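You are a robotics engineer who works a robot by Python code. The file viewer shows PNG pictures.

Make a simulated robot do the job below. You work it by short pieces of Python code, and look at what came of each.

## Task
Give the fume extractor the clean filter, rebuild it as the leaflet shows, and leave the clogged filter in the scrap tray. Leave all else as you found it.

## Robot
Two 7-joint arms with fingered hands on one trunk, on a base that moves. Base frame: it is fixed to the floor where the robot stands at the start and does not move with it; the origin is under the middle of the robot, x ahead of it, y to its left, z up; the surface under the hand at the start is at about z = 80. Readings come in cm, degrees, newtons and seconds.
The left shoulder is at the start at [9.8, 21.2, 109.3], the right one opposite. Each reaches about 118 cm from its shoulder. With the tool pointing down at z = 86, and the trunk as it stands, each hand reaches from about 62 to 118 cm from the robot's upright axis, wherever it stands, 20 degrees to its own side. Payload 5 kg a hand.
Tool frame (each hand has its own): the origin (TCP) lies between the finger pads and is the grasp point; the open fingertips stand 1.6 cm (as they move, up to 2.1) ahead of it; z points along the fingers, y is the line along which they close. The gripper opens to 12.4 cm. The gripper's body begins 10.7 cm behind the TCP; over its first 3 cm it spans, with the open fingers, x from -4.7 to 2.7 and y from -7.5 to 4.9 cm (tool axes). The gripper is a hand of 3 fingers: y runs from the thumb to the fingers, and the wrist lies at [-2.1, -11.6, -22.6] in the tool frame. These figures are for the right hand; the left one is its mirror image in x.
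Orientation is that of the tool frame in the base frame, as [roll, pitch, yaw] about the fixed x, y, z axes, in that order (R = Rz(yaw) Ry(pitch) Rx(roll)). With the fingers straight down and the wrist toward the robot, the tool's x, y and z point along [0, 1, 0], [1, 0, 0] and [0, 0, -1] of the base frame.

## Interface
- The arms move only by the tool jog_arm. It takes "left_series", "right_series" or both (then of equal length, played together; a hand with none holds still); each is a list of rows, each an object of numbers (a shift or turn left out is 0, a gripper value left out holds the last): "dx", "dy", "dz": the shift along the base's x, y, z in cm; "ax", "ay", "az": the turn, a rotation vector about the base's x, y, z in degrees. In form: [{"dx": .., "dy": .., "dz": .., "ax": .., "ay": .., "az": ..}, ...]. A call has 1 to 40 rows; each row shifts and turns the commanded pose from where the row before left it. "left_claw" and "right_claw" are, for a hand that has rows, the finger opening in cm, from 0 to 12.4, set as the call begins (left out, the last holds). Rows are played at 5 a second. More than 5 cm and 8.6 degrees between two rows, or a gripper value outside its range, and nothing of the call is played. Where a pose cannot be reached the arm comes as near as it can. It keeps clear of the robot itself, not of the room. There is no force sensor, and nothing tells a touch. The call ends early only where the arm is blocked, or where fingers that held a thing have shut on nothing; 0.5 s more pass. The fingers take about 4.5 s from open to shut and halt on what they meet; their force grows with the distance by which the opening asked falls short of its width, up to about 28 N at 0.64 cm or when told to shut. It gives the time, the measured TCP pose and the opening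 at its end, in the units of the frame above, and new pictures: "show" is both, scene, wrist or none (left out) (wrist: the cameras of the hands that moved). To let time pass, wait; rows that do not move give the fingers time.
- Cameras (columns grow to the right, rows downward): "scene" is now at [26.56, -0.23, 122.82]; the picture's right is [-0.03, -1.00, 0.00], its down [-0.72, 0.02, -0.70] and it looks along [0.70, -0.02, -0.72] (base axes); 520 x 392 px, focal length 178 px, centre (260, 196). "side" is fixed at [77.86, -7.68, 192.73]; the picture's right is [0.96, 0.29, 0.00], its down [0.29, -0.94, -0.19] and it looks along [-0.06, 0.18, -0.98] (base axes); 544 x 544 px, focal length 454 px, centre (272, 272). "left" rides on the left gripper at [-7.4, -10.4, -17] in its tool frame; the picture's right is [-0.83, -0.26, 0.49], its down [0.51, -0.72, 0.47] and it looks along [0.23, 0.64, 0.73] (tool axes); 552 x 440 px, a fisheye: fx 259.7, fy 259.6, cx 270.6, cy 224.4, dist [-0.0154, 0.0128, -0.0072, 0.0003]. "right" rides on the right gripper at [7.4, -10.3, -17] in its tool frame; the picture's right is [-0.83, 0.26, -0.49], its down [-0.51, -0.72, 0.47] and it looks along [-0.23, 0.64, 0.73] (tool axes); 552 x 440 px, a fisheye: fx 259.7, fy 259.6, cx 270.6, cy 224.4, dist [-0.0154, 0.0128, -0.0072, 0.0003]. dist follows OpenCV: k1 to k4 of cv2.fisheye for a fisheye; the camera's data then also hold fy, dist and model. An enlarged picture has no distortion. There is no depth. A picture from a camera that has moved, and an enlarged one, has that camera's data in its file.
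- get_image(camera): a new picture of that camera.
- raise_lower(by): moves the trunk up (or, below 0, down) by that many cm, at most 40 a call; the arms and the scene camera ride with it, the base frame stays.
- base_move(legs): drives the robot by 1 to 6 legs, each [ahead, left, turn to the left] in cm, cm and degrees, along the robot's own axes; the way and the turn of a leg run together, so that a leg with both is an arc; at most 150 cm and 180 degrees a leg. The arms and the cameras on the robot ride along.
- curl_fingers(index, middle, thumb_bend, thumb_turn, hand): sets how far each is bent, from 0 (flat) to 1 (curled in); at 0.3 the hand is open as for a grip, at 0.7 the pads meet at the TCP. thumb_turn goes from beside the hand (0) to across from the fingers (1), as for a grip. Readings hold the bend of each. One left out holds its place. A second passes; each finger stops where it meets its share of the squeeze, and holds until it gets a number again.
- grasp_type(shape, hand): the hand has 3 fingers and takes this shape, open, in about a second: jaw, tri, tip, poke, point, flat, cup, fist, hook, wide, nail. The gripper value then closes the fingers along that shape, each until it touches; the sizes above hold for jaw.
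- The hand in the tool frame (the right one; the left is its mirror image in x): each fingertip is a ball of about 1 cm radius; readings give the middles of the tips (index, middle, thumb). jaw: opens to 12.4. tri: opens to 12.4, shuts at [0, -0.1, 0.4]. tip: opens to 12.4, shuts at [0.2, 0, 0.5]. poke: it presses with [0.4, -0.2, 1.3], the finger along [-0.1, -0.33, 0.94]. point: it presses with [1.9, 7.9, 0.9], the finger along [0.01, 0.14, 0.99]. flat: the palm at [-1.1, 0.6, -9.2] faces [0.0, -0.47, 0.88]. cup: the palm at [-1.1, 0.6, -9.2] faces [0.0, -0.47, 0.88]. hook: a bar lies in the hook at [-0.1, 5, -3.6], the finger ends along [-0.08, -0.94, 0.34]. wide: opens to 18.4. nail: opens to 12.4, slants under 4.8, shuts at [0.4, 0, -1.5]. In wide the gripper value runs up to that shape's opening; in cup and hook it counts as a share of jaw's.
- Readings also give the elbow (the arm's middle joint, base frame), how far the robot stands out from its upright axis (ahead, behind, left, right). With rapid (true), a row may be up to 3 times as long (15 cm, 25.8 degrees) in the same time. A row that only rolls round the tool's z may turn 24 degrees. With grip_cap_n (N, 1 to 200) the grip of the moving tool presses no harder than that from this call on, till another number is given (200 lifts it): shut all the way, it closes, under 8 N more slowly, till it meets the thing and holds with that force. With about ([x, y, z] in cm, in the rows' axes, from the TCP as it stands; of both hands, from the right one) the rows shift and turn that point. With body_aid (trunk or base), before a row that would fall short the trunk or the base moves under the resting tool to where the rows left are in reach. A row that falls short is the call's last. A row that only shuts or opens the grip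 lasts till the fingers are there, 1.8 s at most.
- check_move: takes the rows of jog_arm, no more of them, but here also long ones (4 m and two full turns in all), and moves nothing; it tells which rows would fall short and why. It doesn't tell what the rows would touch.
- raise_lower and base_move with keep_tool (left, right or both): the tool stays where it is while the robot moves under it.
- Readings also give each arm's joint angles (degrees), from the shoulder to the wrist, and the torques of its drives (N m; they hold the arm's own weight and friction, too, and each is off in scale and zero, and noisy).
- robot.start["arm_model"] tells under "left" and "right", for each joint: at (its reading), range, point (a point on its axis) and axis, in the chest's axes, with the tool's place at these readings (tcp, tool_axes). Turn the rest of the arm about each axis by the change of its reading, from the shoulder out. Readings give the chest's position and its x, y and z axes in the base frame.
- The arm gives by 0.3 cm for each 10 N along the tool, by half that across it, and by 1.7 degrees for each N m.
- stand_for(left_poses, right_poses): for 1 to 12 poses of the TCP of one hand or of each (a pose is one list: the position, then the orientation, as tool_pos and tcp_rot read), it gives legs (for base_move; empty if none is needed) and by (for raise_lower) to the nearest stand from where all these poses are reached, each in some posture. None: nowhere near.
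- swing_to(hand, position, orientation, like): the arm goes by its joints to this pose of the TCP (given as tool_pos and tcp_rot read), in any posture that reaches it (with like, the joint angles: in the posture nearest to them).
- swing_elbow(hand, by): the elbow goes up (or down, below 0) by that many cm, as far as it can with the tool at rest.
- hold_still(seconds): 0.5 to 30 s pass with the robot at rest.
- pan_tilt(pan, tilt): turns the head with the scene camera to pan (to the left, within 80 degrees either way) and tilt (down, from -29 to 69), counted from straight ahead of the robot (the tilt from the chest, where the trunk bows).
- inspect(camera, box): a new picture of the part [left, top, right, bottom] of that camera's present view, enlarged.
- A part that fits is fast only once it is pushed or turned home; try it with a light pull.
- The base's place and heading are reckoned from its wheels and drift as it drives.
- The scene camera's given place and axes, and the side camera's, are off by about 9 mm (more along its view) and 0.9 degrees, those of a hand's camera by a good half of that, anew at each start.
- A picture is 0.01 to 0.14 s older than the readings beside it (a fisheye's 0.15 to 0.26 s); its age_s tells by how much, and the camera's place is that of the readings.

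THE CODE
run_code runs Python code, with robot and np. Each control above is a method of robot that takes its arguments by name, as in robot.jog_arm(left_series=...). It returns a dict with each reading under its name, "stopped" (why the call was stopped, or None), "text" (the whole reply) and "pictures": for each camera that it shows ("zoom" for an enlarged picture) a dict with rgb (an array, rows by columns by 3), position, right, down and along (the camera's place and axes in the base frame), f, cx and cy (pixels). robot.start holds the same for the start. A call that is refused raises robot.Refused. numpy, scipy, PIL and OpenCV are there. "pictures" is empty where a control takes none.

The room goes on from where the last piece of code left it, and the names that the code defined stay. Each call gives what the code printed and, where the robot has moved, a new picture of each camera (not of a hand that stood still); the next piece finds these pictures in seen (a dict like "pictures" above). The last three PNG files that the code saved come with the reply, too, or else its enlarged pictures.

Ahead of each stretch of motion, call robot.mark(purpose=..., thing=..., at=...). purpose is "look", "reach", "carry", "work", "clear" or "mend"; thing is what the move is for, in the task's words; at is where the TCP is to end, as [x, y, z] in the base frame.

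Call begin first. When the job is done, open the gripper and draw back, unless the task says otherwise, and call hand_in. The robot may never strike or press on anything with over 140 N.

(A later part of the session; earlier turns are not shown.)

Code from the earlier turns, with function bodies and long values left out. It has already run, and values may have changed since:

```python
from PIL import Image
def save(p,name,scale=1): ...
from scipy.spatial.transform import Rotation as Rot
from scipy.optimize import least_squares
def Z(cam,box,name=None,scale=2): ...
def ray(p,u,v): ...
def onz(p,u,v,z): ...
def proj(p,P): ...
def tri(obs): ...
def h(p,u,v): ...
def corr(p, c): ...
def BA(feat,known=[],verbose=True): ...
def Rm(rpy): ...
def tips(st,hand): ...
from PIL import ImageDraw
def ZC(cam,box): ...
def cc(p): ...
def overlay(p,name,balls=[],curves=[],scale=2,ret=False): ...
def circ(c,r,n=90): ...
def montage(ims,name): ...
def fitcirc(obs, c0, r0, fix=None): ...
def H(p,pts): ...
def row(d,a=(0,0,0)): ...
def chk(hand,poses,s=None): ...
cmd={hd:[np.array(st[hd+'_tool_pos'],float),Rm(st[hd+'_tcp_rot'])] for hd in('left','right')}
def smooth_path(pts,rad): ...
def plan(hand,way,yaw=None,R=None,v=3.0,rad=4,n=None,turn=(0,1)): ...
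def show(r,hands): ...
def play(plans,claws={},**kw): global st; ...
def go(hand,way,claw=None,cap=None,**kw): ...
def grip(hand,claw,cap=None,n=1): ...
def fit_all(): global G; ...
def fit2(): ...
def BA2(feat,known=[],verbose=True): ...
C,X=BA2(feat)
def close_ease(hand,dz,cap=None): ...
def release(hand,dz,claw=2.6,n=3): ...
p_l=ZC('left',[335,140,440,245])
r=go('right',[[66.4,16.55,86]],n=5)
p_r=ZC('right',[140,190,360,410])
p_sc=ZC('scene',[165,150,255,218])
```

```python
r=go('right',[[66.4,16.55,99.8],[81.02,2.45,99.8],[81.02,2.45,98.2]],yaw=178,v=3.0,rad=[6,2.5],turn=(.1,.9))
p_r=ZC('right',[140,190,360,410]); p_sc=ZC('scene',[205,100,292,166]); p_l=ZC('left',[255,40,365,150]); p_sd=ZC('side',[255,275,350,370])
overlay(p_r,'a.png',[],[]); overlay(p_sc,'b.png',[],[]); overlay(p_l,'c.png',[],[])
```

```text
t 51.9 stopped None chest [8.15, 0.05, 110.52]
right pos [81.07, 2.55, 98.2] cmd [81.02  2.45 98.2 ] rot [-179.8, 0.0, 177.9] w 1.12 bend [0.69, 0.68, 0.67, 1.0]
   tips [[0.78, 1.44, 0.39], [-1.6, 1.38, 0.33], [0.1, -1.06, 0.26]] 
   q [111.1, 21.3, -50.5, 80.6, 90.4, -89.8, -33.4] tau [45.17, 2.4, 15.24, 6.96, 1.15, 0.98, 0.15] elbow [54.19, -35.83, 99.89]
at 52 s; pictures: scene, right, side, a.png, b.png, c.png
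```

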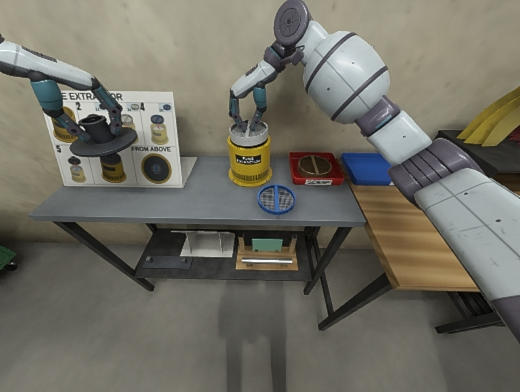

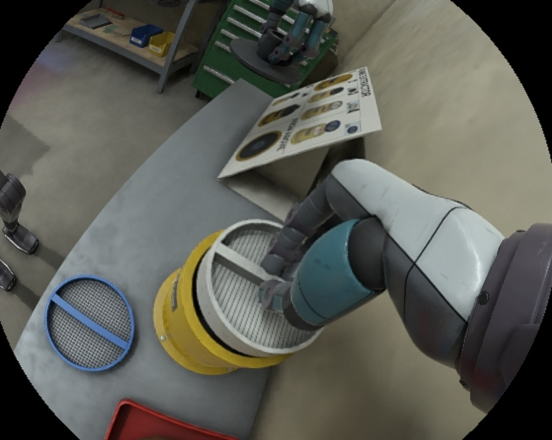

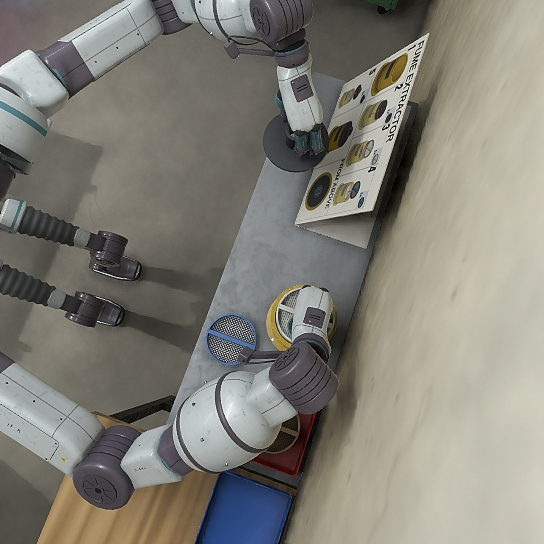

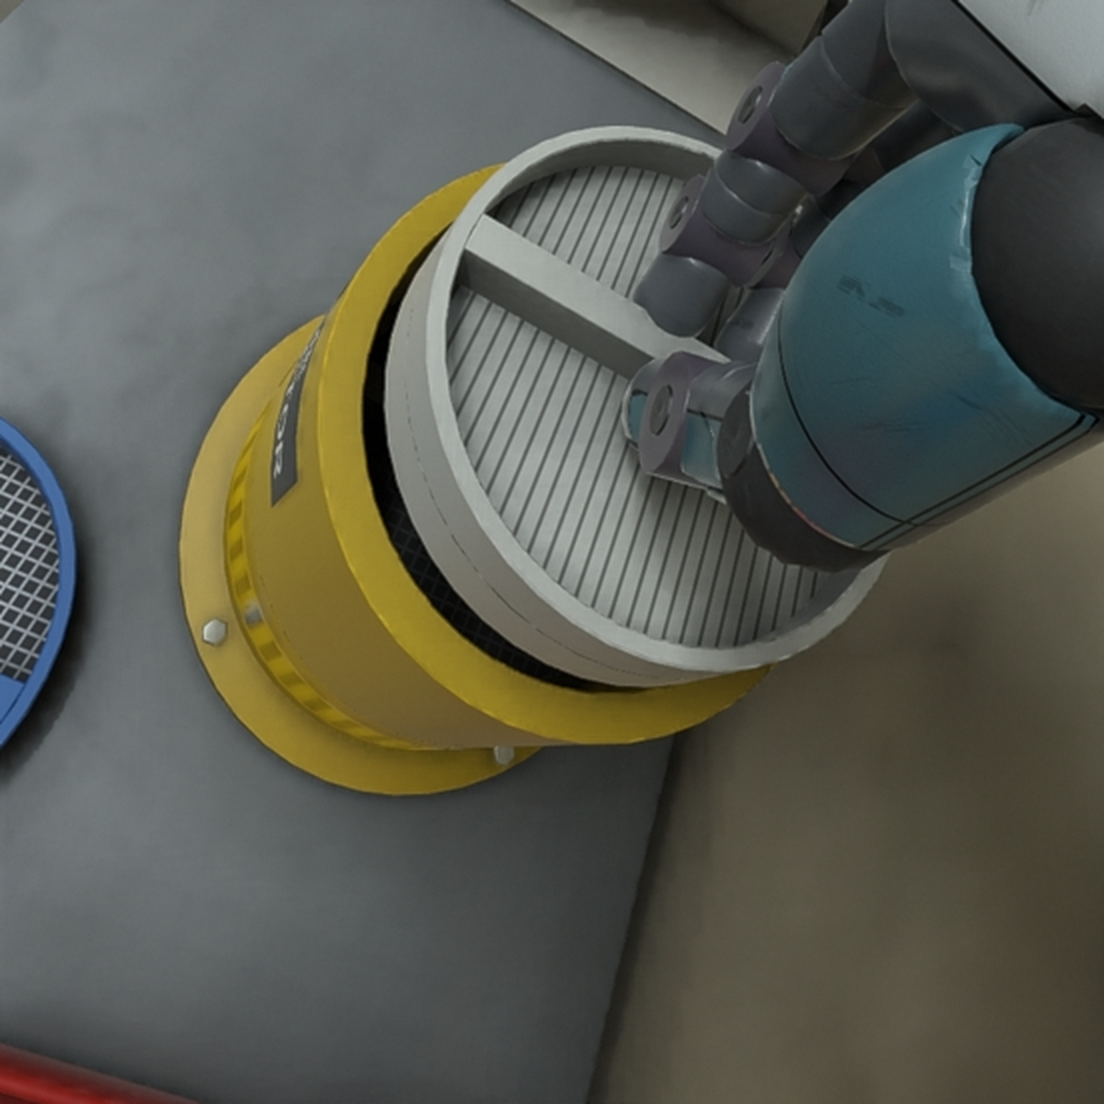

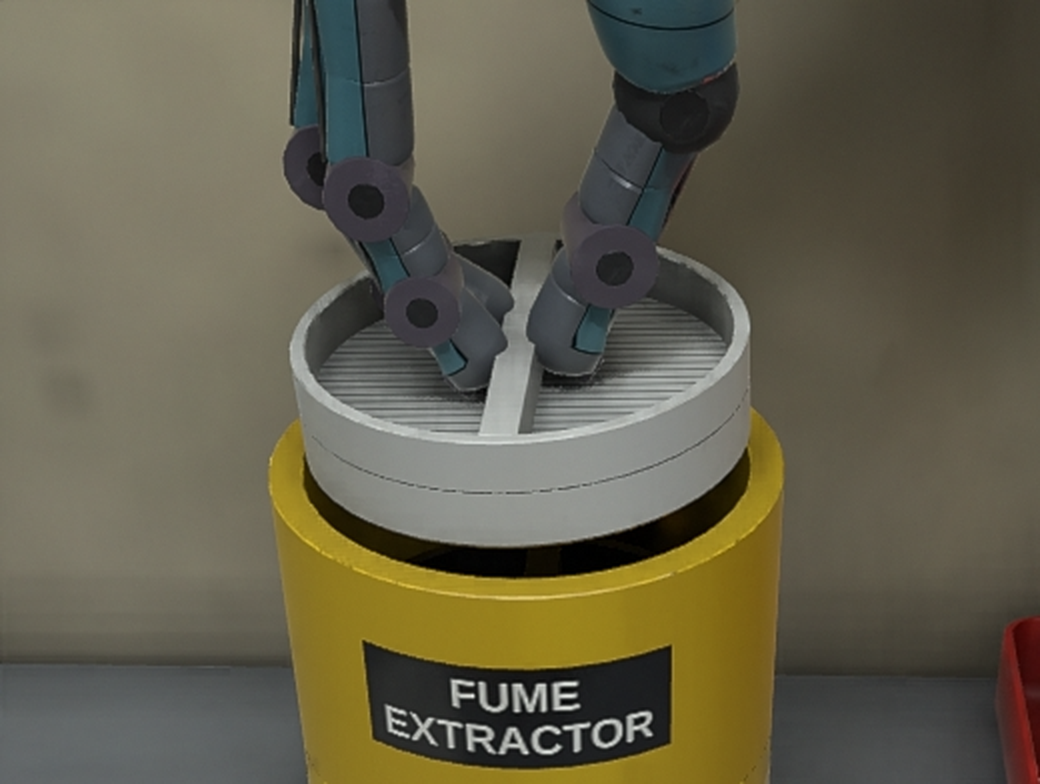

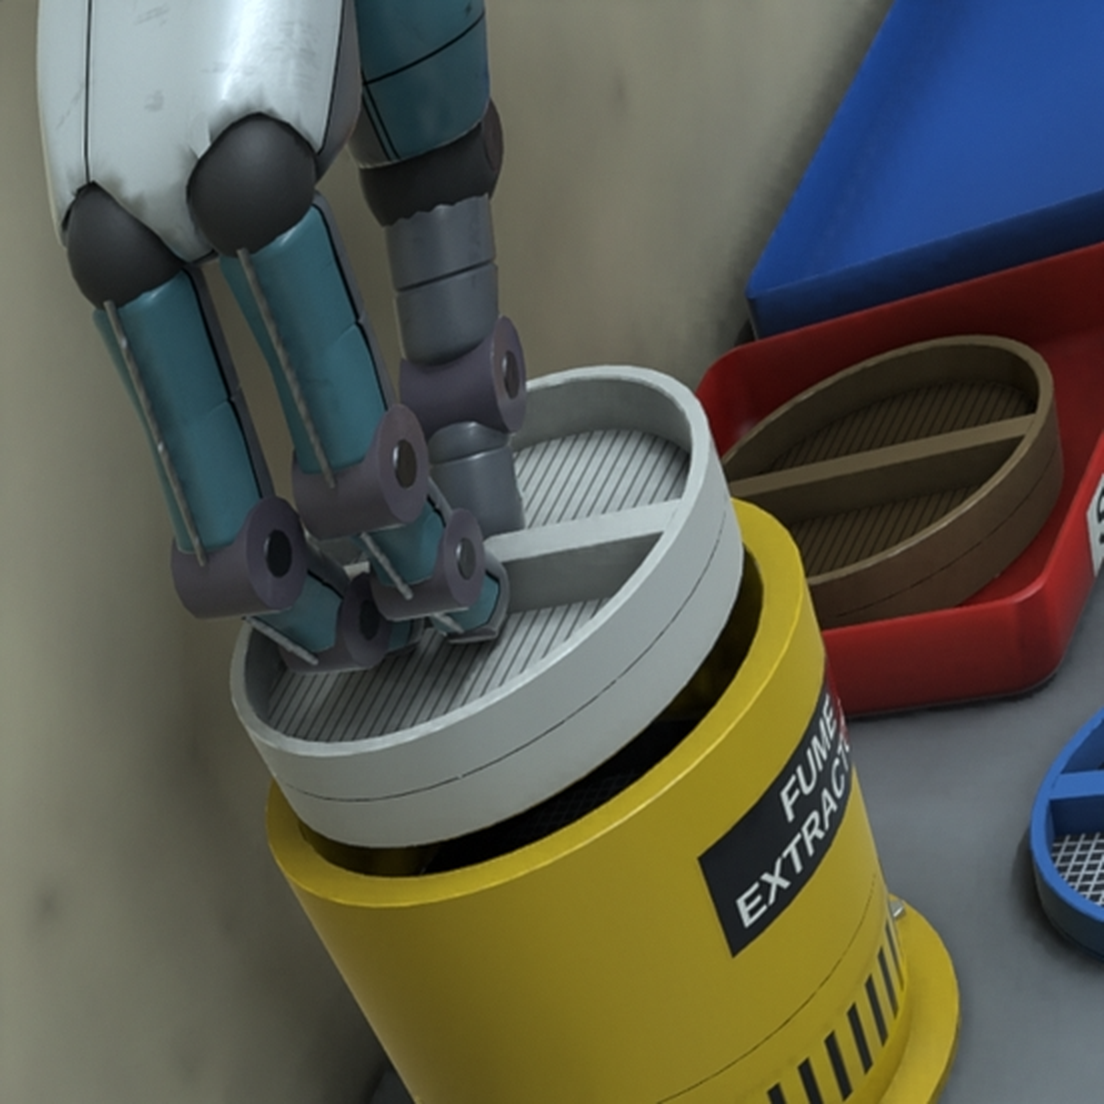

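```python
from scipy.ndimage import map_coordinates, gaussian_filter
def ring(pose,dz,rad,n=361):
    R=Rot.from_rotvec(np.radians([pose[3],pose[4],0])).as_matrix()
    return circ([0,0,dz],rad,n)@R.T+np.array(pose[:3])
def near(curve,pt):
    a=curve[:-1];b=curve[1:];d=b-a; t=np.clip(((pt-a)*d).sum(1)/(d*d).sum(1),0,1); q=a+d*t[:,None]
    i=np.argmin(((q-pt)**2).sum(1)); n=np.array([-d[i,1],d[i,0]])/np.linalg.norm(d[i]); return (pt-q[i])@n,n
def snap(p,pt,n,w=1.5):
    im=p['rgb'].astype(float); s=np.arange(-w-1,w+1.01,.125); tn=np.array([-n[1],n[0]]); prof=0
    for k in(-2,-1,0,1,2):
        xy=pt+np.outer(s,n)+k*tn-.5
        prof=prof+np.stack([map_coordinates(im[...,c],[xy[:,1],xy[:,0]],order=1) for c in range(3)],1)
    g=np.linalg.norm(prof[12:]-prof[:-12],axis=1); return pt+n*s[6:-6][np.argmax(g)]
HP=np.array([81.0,2.61,93.87,0,0])
def fitpose(obs,pose0,model,name=None):
    # obs: list of (p,key,pts2x); model: key->(dz,r); 'ro','ri' are the housing
    hm={'ro':(0,7.22),'ri':(0,6.27)}
    pics=[]
    for p,_,_ in obs:
        if not any(p is q for q in pics): pics.append(p)
    idx=lambda p:[p is q for q in pics].index(True)
    def curve(x,p,k):
        q=corr(p,C[p['cam']]+x[5+6*idx(p):11+6*idx(p)])
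        return proj(q,ring(HP,*hm[k]) if k in hm else ring(x[:5],*model[k]))
    x=np.r_[pose0,np.zeros(6*len(pics))]; O=[]
    for p,k,pts in obs:
        c=curve(x,p,k); O.append((p,k,[snap(p,np.array(t)/2.,near(c,np.array(t)/2.)[1]) for t in pts]))
    def res(x):
        out=[]
        for p,k,pts in O:
            c=curve(x,p,k); out+=[near(c,t)[0]/.4 for t in pts]
        N=x[5:].reshape(-1,6)
        return np.r_[out,(N[:,:3]/.1).ravel(),(N[:,3:]/.15).ravel()]
    r=least_squares(res,x,loss='soft_l1',f_scale=1.5,diff_step=None); x=r.x
    sd=np.sqrt(np.diag(np.linalg.inv(r.jac.T@r.jac)))
    print('pose',x[:5],'sd',sd[:5],'rms px',.4*np.sqrt(np.mean(r.fun**2)),'max',.4*np.abs(r.fun).max())
    if name:
        ims=[]
        for p in pics:
            im=Image.fromarray(p['rgb'].astype(np.uint8)); d=ImageDraw.Draw(im)
            for q,k,pts in O:
                if q is p:
                    d.line([tuple(t-.5) for t in curve(x,p,k)],fill=(255,0,255))
                    for t in pts: d.ellipse([t[0]-2,t[1]-2,t[0]+1,t[1]+1],fill=(0,255,0))
            ims.append(im)
        montage(ims[:2],name)
        if len(ims)>2: montage(ims[2:4],'x'+name)
    return x[:5]
obs=[(p_r,'top',[(560,135),(620,125),(680,134),(510,161),(428,340),(440,440),(478,523),(560,615),(640,657),(715,670),(800,652),(850,617)]),
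(p_r,'bot',[(392,335),(385,400),(400,495),(445,580),(510,641),(580,677)]),
(p_r,'ri',[(410,268),(375,335),(363,420),(385,530),(440,613),(520,673),(590,692)]),
(p_r,'ro',[(470,172),(410,209),(370,256),(640,741),(700,722),(745,692)]),
(p_sc,'top',[(310,305),(350,274),(700,262),(735,290),(330,398),(420,436),(510,443),(620,426),(710,386)]),
(p_sc,'bot',[(340,500),(420,536),(520,547),(630,531),(710,496)]),
(p_sc,'ri',[(325,513),(420,564),(520,577),(640,560),(725,513)]),
(p_sc,'ro',[(280,437),(272,455),(772,425),(782,450)]),
(p_l,'top',[(560,370),(620,365),(680,382),(232,670),(270,745),(340,756),(450,729),(560,665),(660,560)]),
(p_l,'bot',[(330,838),(400,846),(490,826),(580,778),(680,694),(730,618)]),
(p_l,'ri',[(320,858),(390,877),(480,861),(590,808),(700,720),(755,630)]),
(p_l,'ro',[(267,815),(765,512),(793,545)])]
FM={'top':(0,6.17),'bot':(-2.78,6.17)}
pf=fitpose(obs,[81,2.6,97.6,0,0],FM,'a.png')
print('bottom centre',ring(pf,-2.78,0)[0])
overlay(p_sd,'c.png',[],[ring(pf,0,6.17),ring(HP,0,7.22)])
```

```text
pose [81.05  2.69 97.69 -2.45 -0.56] sd [0.01 0.01 0.02 0.11 0.13] rms px 0.8363146481418848 max 5.678405544744648
bottom centre [81.08  2.57 94.91]
at 52 s; pictures: a.png, xa.png, c.png
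```

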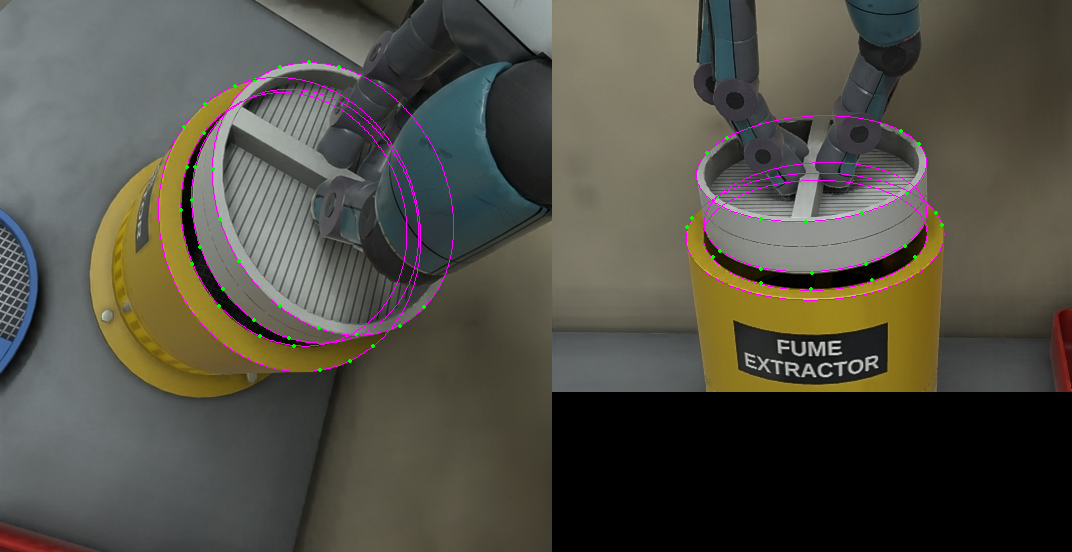

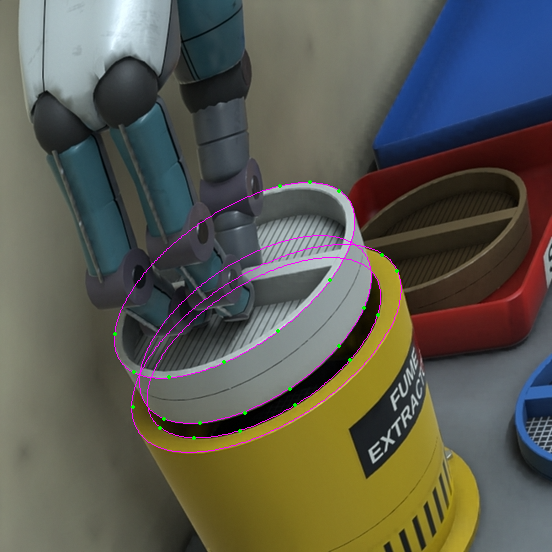

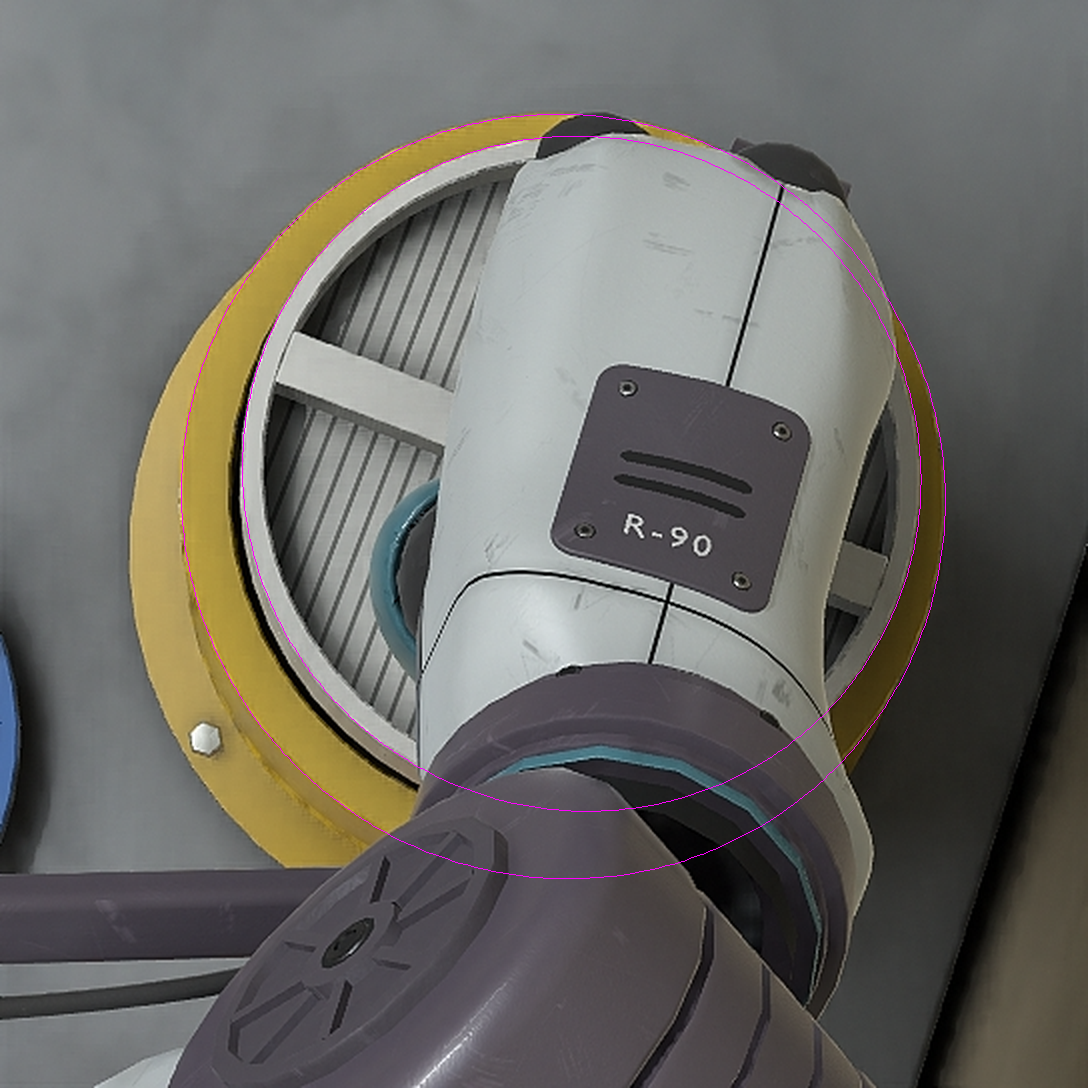

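```python
Rn=Rot.from_rotvec(np.radians([2.4,0.5,1.5])).as_matrix()@cmd['right'][1]
r=go('right',[[80.97,2.36,97.8],[80.97,2.36,96.5]],R=Rn,n=7,rad=.1,turn=(0,.45))
dz=r['right_tool_pos'][2]-96.5; print('lag',dz)
if dz<0.17 and r['right_joint torques'][0]>42.5:
    r=go('right',[[80.97,2.36,91.65]],n=10)
p_r=ZC('right',[140,190,360,410]); p_sc=ZC('scene',[205,100,292,166]); p_l=ZC('left',[255,40,365,150])
overlay(p_r,'a.png',[],[]); overlay(p_sc,'b.png',[],[]); overlay(p_l,'c.png',[],[])
```

```text
t 53.5 stopped None chest [8.16, 0.05, 110.52]
right pos [81.0, 2.33, 96.47] cmd [80.97  2.36 96.5 ] rot [177.8, -0.6, 179.3] w 1.13 bend [0.69, 0.68, 0.67, 1.0]
   tips [[0.78, 1.44, 0.39], [-1.6, 1.38, 0.33], [0.1, -1.06, 0.26]] 
   q [108.8, 21.8, -49.4, 80.7, 91.6, -88.7, -35.8] tau [43.72, 3.3, 14.38, 6.3, 1.19, 0.94, 0.19] elbow [53.69, -36.44, 98.29]
lag -0.030000000000001137
t 55.7 stopped None chest [8.13, 0.05, 110.53]
right pos [81.07, 2.45, 91.73] cmd [80.97  2.36 91.65] rot [177.8, -0.6, 179.3] w 1.1 bend [0.69, 0.68, 0.67, 1.0]
   tips [[0.78, 1.44, 0.39], [-1.6, 1.38, 0.33], [0.07, -0.93, 0.13]] 
   q [105.2, 22.3, -49.9, 81.5, 89.8, -86.5, -37.6] tau [42.54, 2.46, 13.15, 7.19, 1.06, 0.6, 0.04] elbow [53.13, -36.76, 95.74]
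at 56 s; pictures: scene, right, side, a.png, b.png, c.png
```

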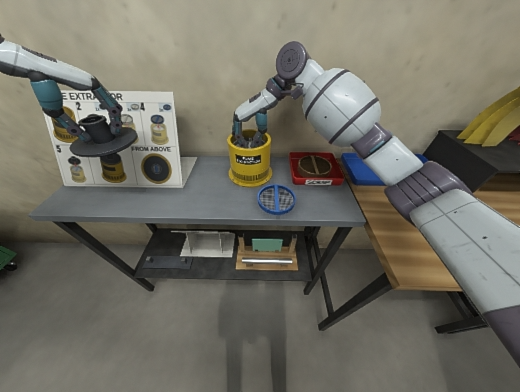

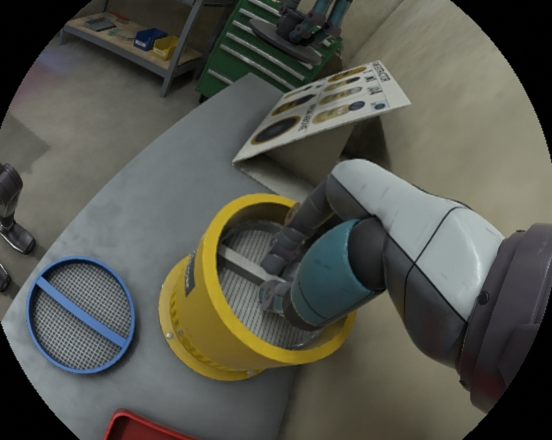

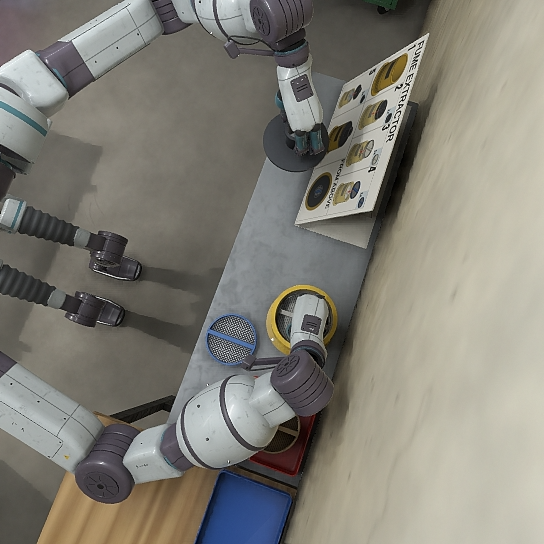

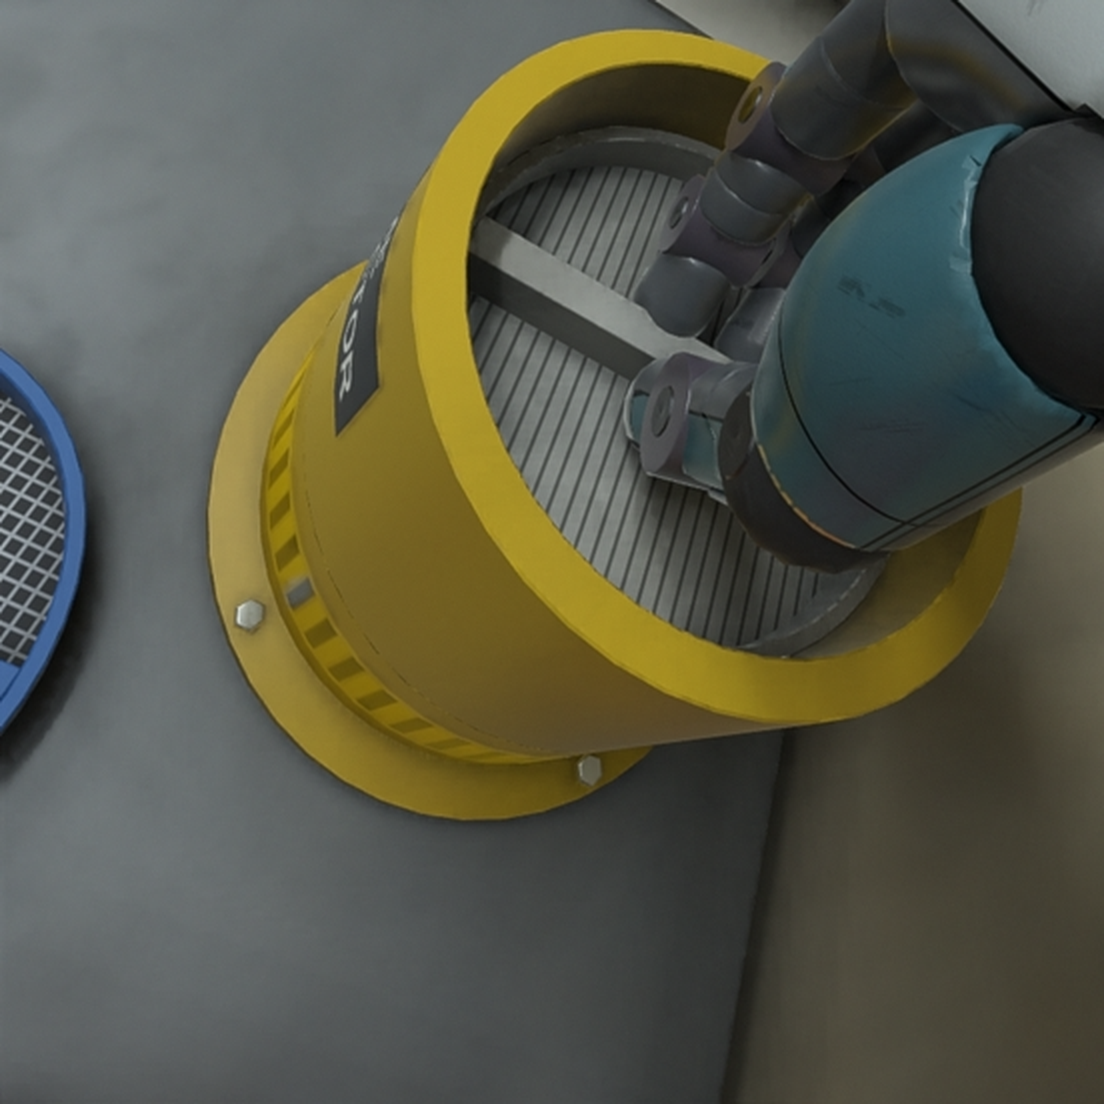

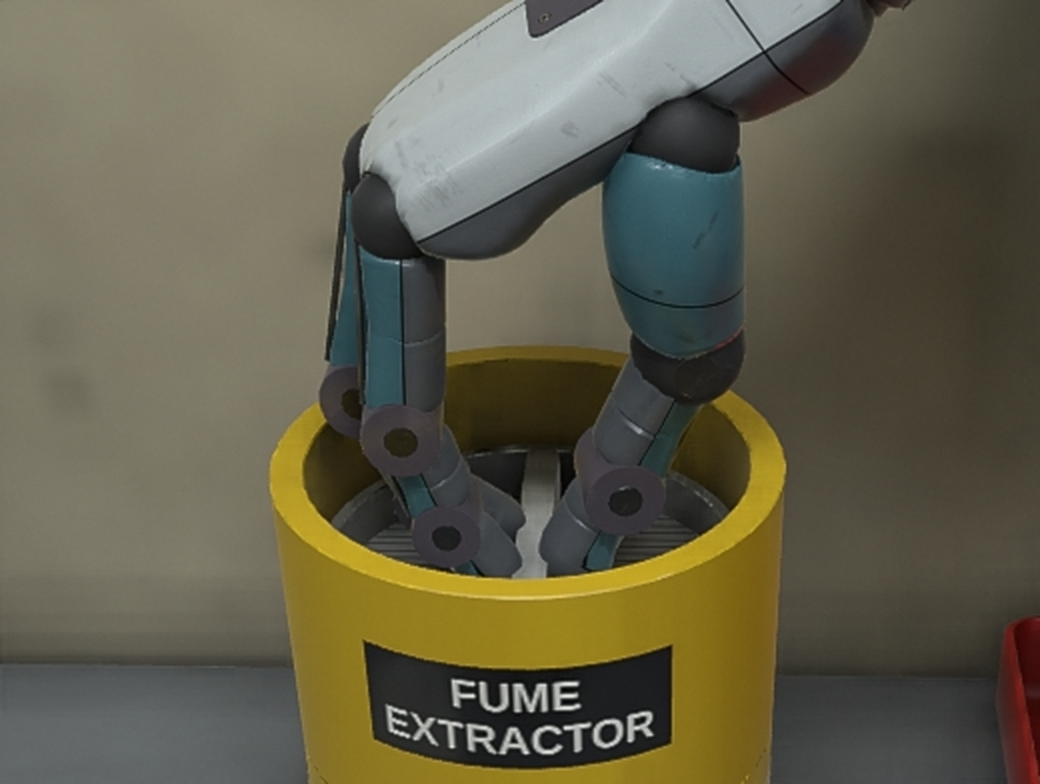

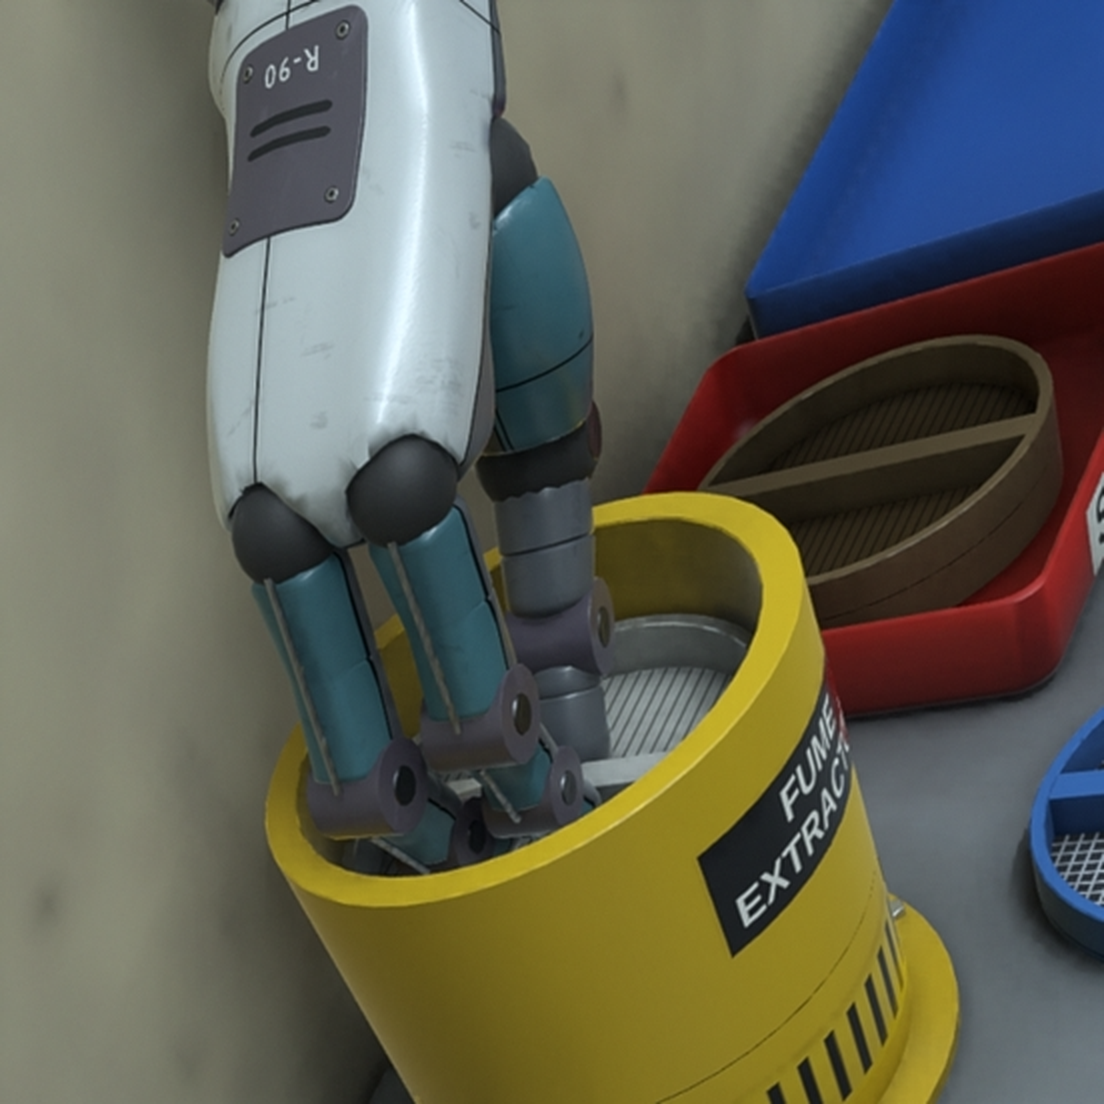

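```python
q_sd=ZC('side',[186,295,276,385]); q_sc=ZC('scene',[235,165,322,231])
cv=[circ([66.1,-6.25,81.42],6.17)]
overlay(q_sd,'a.png',[],cv); overlay(q_sc,'b.png',[],cv)
```

```text
at 56 s; pictures: a.png, b.png
```

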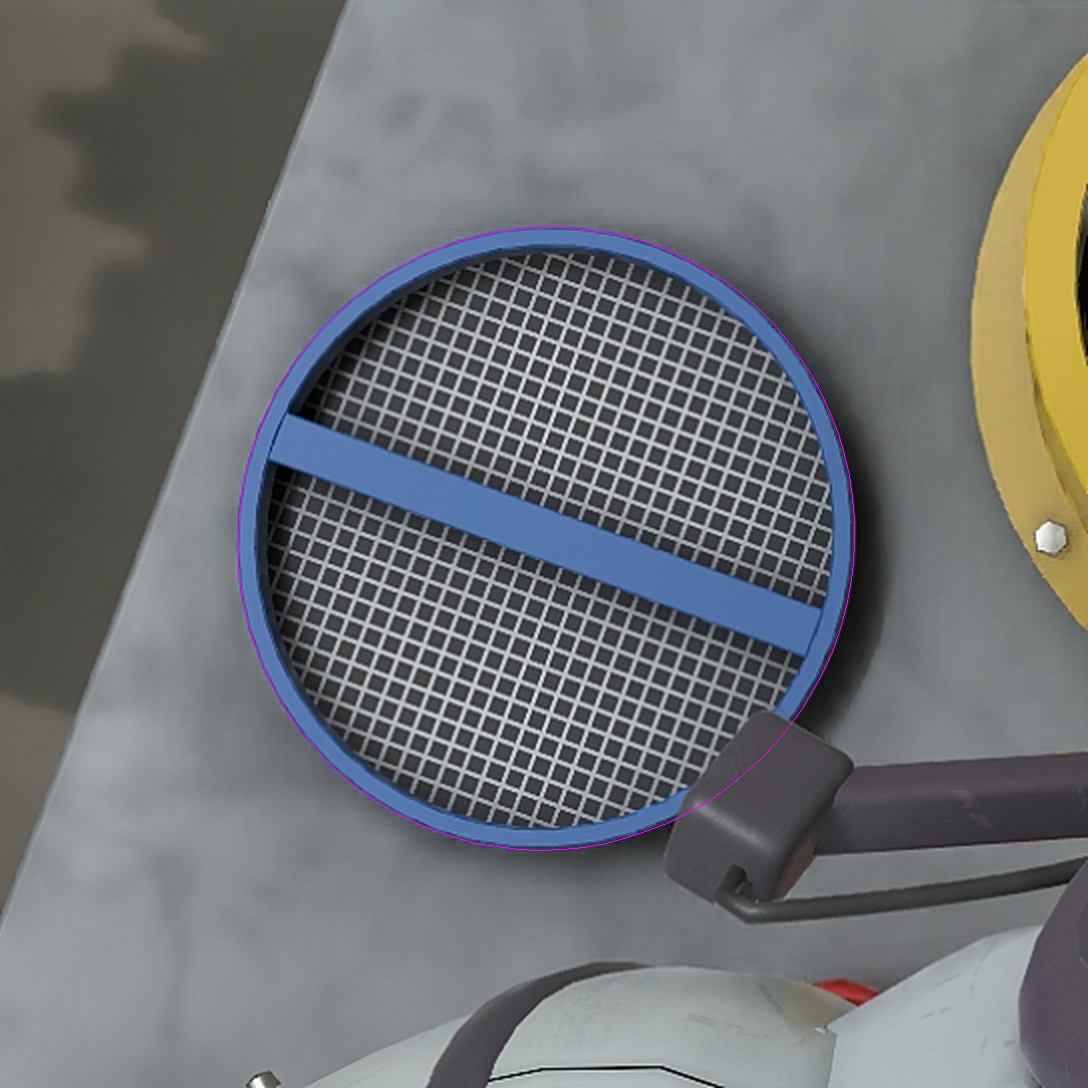

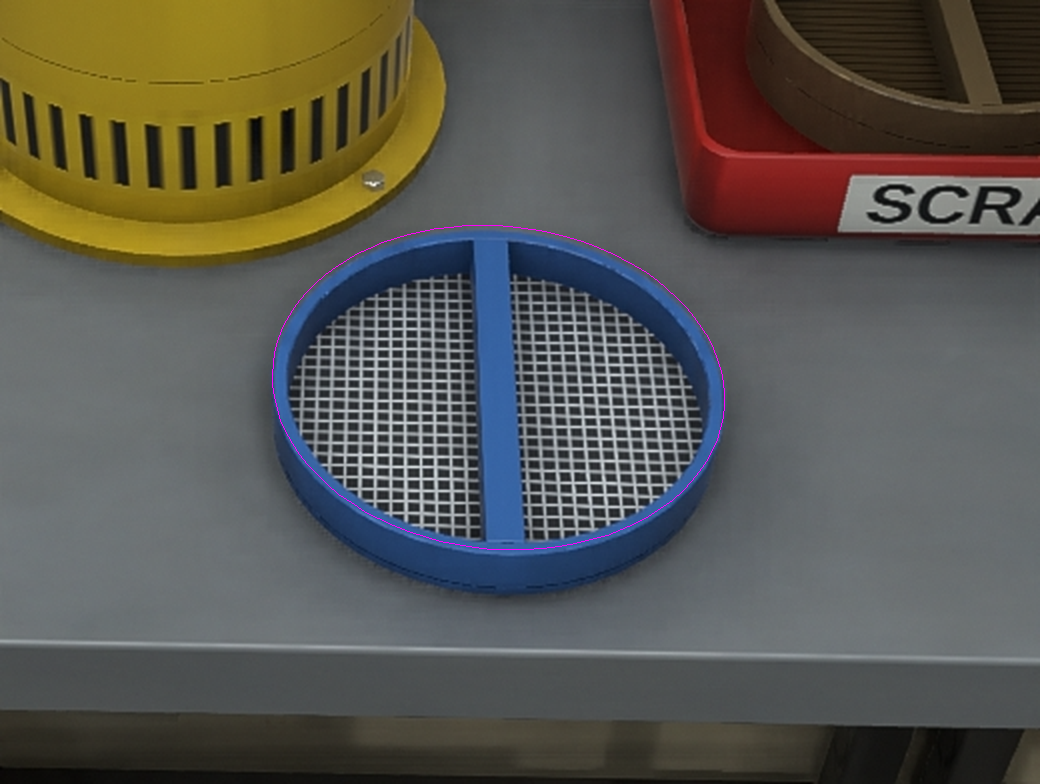

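```python
robot.mark(purpose='clear',thing="clean filter",at=[80.97,2.4,92.0])
r=release('right',0.35)
assert not r['stopped'] and r['right_width']>1.8
t=[66.0,-6.44,81.95]
robot.mark(purpose='reach',thing="blue mesh disc of the fume extractor",at=t)
r=go('right',[[80.97,2.36,99],[66,-6.44,99],t],yaw=178,v=3.2,rad=[3.5,6],turn=(.15,.8))
p_r=ZC('right',[140,190,360,410]); c_sc=ZC('scene',[205,113,292,179]); c_sd=ZC('side',[255,275,350,370])
cv=[circ([81,2.61,91.24],5.74),circ([81,2.61,93.86],6.26)]
overlay(p_r,'a.png',[],[]); overlay(c_sc,'b.png',[],cv); overlay(c_sd,'c.png',[],[])
```

```text
t 57.0 stopped None chest [8.15, 0.06, 110.52]
right pos [81.05, 2.47, 91.85] cmd [80.97  2.36 92.  ] rot [177.8, -0.6, 179.3] w 2.64 bend [0.62, 0.62, 0.61, 1.0]
   tips [[0.73, 2.15, 0.5], [-1.56, 2.2, 0.57], [-0.01, -2.32, 0.31]] 
   q [105.3, 22.2, -49.9, 81.4, 89.8, -86.6, -37.5] tau [45.71, 2.47, 14.55, 7.35, 1.23, 0.8, 0.11] elbow [52.81, -36.84, 95.7]
t 60.8 stopped None chest [8.17, 0.05, 110.42]
right pos [66.04, -6.43, 81.99] cmd [66.   -6.44 81.95] rot [179.7, 0.1, 177.8] w 2.46 bend [0.62, 0.62, 0.62, 1.0]
   tips [[0.73, 2.15, 0.5], [-1.56, 2.2, 0.57], [-0.04, -2.41, 0.38]] 
   q [89.1, 40.6, -48.1, 111.0, 87.4, -80.7, -29.7] tau [31.3, 9.07, 13.38, 5.67, 0.54, 0.5, -0.02] elbow [41.68, -50.41, 88.51]
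at 61 s; pictures: scene, right, side, a.png, b.png, c.png
```

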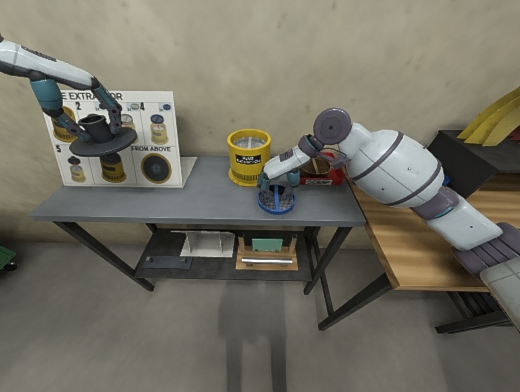

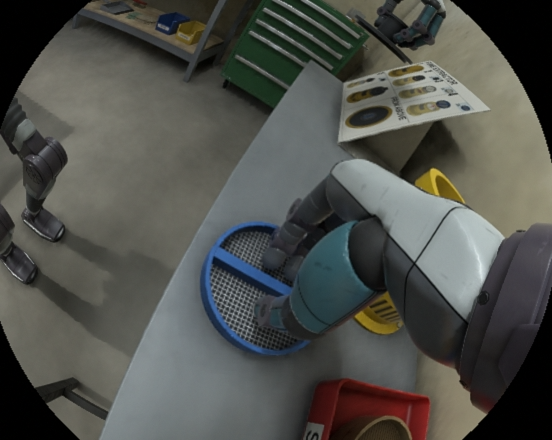

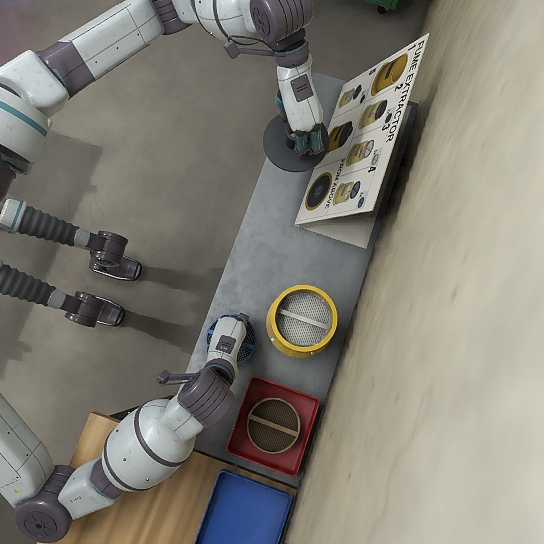

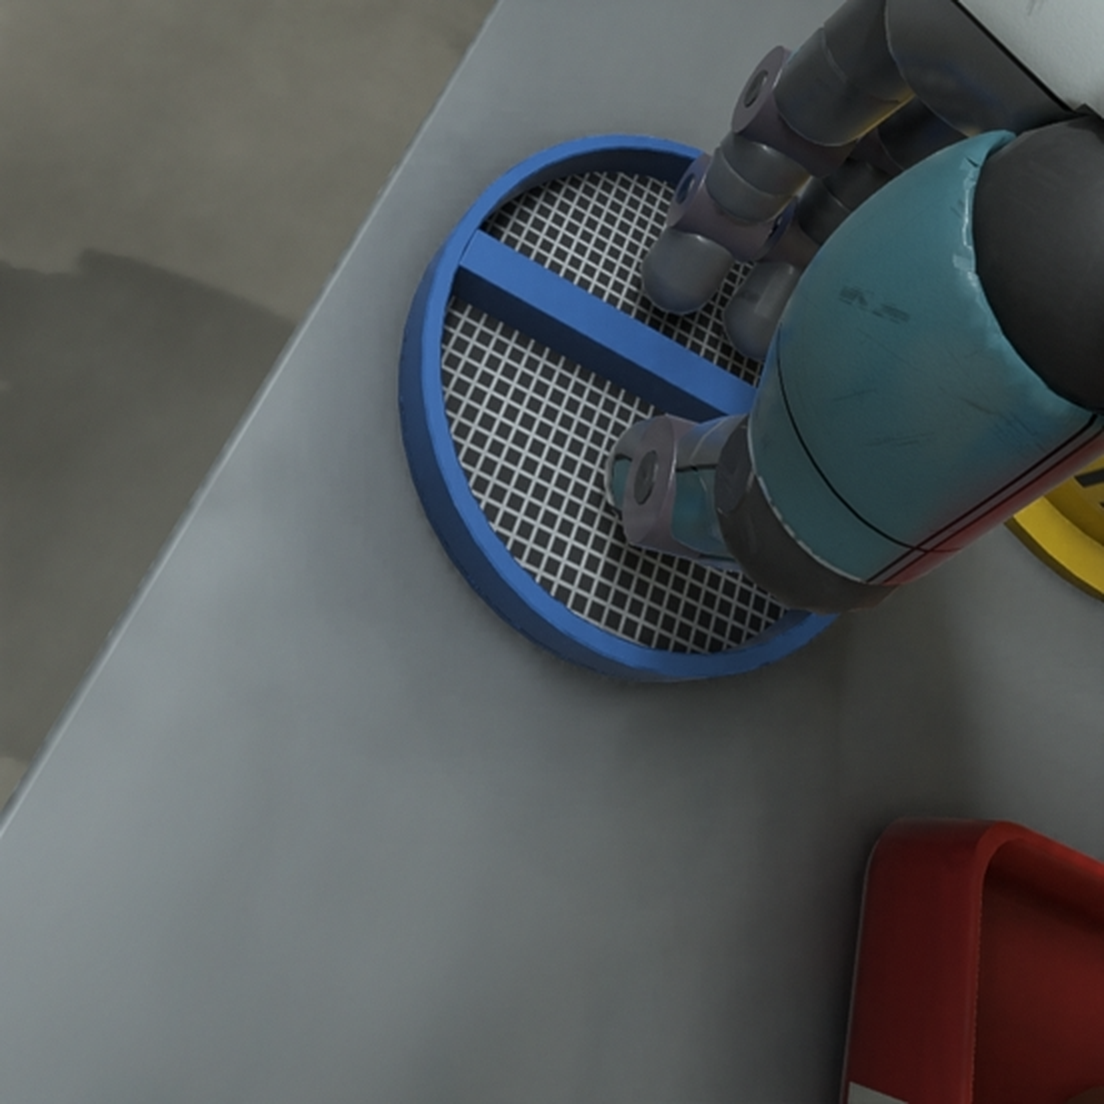

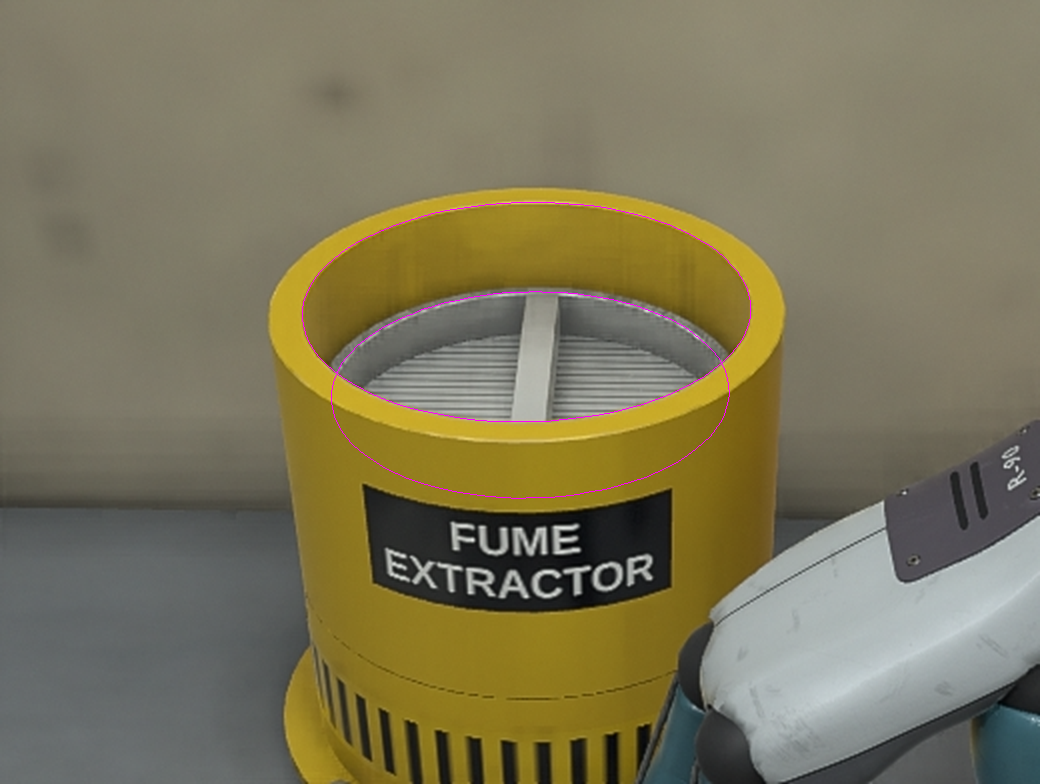

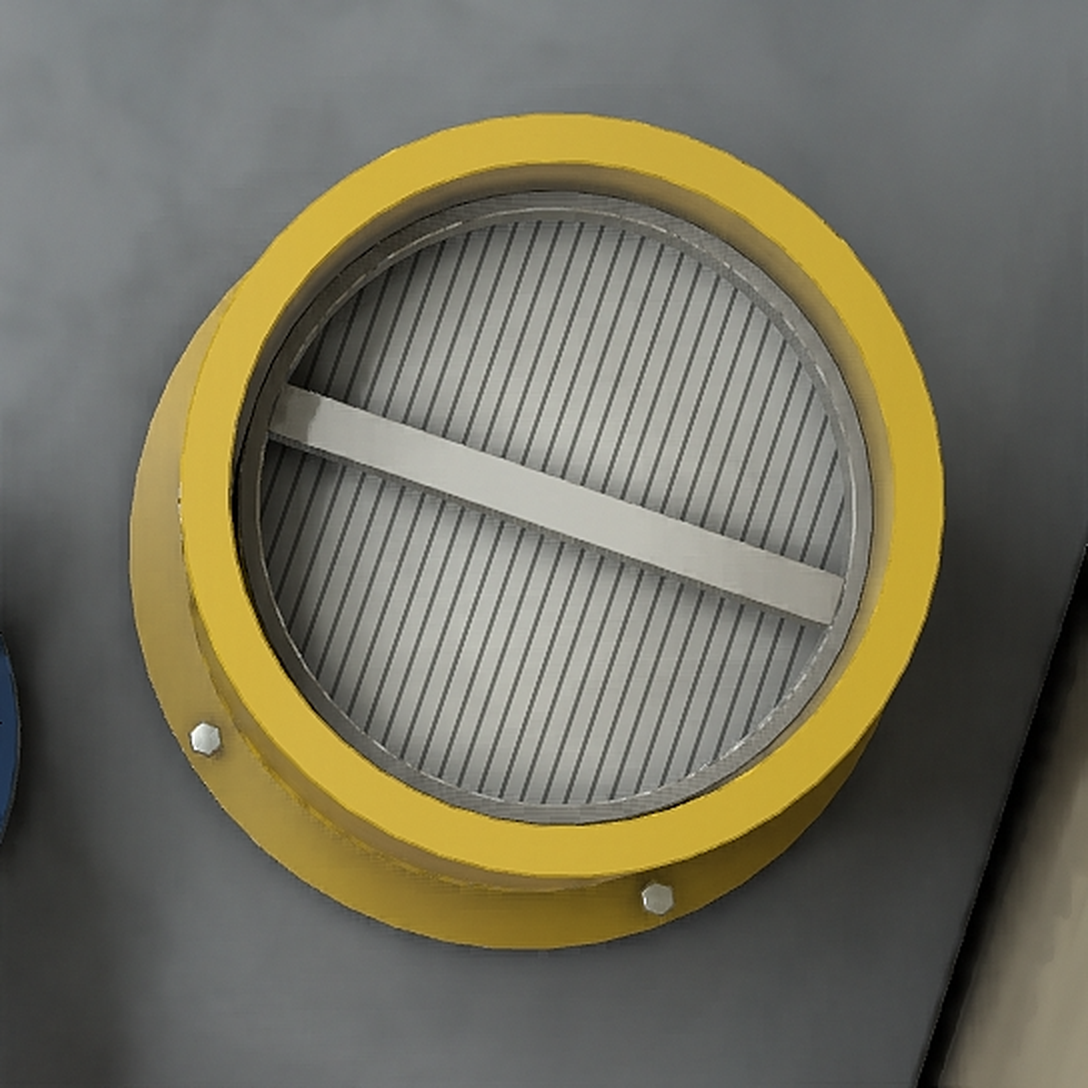

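```python
r=close_ease('right',0.08)
ft=np.array(r['right_fingertips']); gap=ft[:2,1].mean()-ft[2,1]; print(gap)
assert 2.25<gap<2.75
robot.mark(purpose='carry',thing="blue mesh disc of the fume extractor",at=[81.0,2.45,93.5])
r=go('right',[[66,-6.44,98.8],[80.98,2.42,98.8],[80.98,2.42,97.1]],v=3.0,rad=[4,2.5])
p_r=ZC('right',[140,190,360,410]); p_sc=ZC('scene',[205,100,292,166]); p_l=ZC('left',[255,40,365,150]); p_sd=ZC('side',[255,275,350,370])
overlay(p_r,'a.png',[],[]); overlay(p_sc,'b.png',[],[]); overlay(p_l,'c.png',[],[])
```

```text
t 63.4 stopped None chest [8.18, 0.05, 110.41]
right pos [66.04, -6.43, 81.94] cmd [66.   -6.44 82.03] rot [179.8, 0.1, 177.8] w 0.65 bend [0.69, 0.68, 0.69, 1.0]
   tips [[0.91, 1.35, 0.39], [-1.53, 1.29, 0.56], [0.01, -1.05, 0.3]] 
   q [89.1, 40.6, -48.1, 111.0, 87.4, -80.7, -29.7] tau [33.49, 9.78, 14.34, 6.66, 1.1, 0.72, 0.2] elbow [41.8, -50.03, 88.45]
2.37
t 67.2 stopped None chest [8.2, 0.04, 110.56]
right pos [80.96, 2.55, 97.01] cmd [80.98  2.42 97.1 ] rot [179.9, 0.2, 177.9] w 0.64 bend [0.69, 0.68, 0.69, 1.0]
   tips [[0.91, 1.35, 0.39], [-1.53, 1.29, 0.56], [0.01, -1.05, 0.3]] 
   q [109.7, 21.4, -49.9, 81.1, 89.6, -89.5, -33.8] tau [45.15, 3.06, 16.22, 7.94, 1.1, 1.01, 0.2] elbow [53.96, -36.02, 98.96]
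at 67 s; pictures: scene, right, side, a.png, b.png, c.png
```

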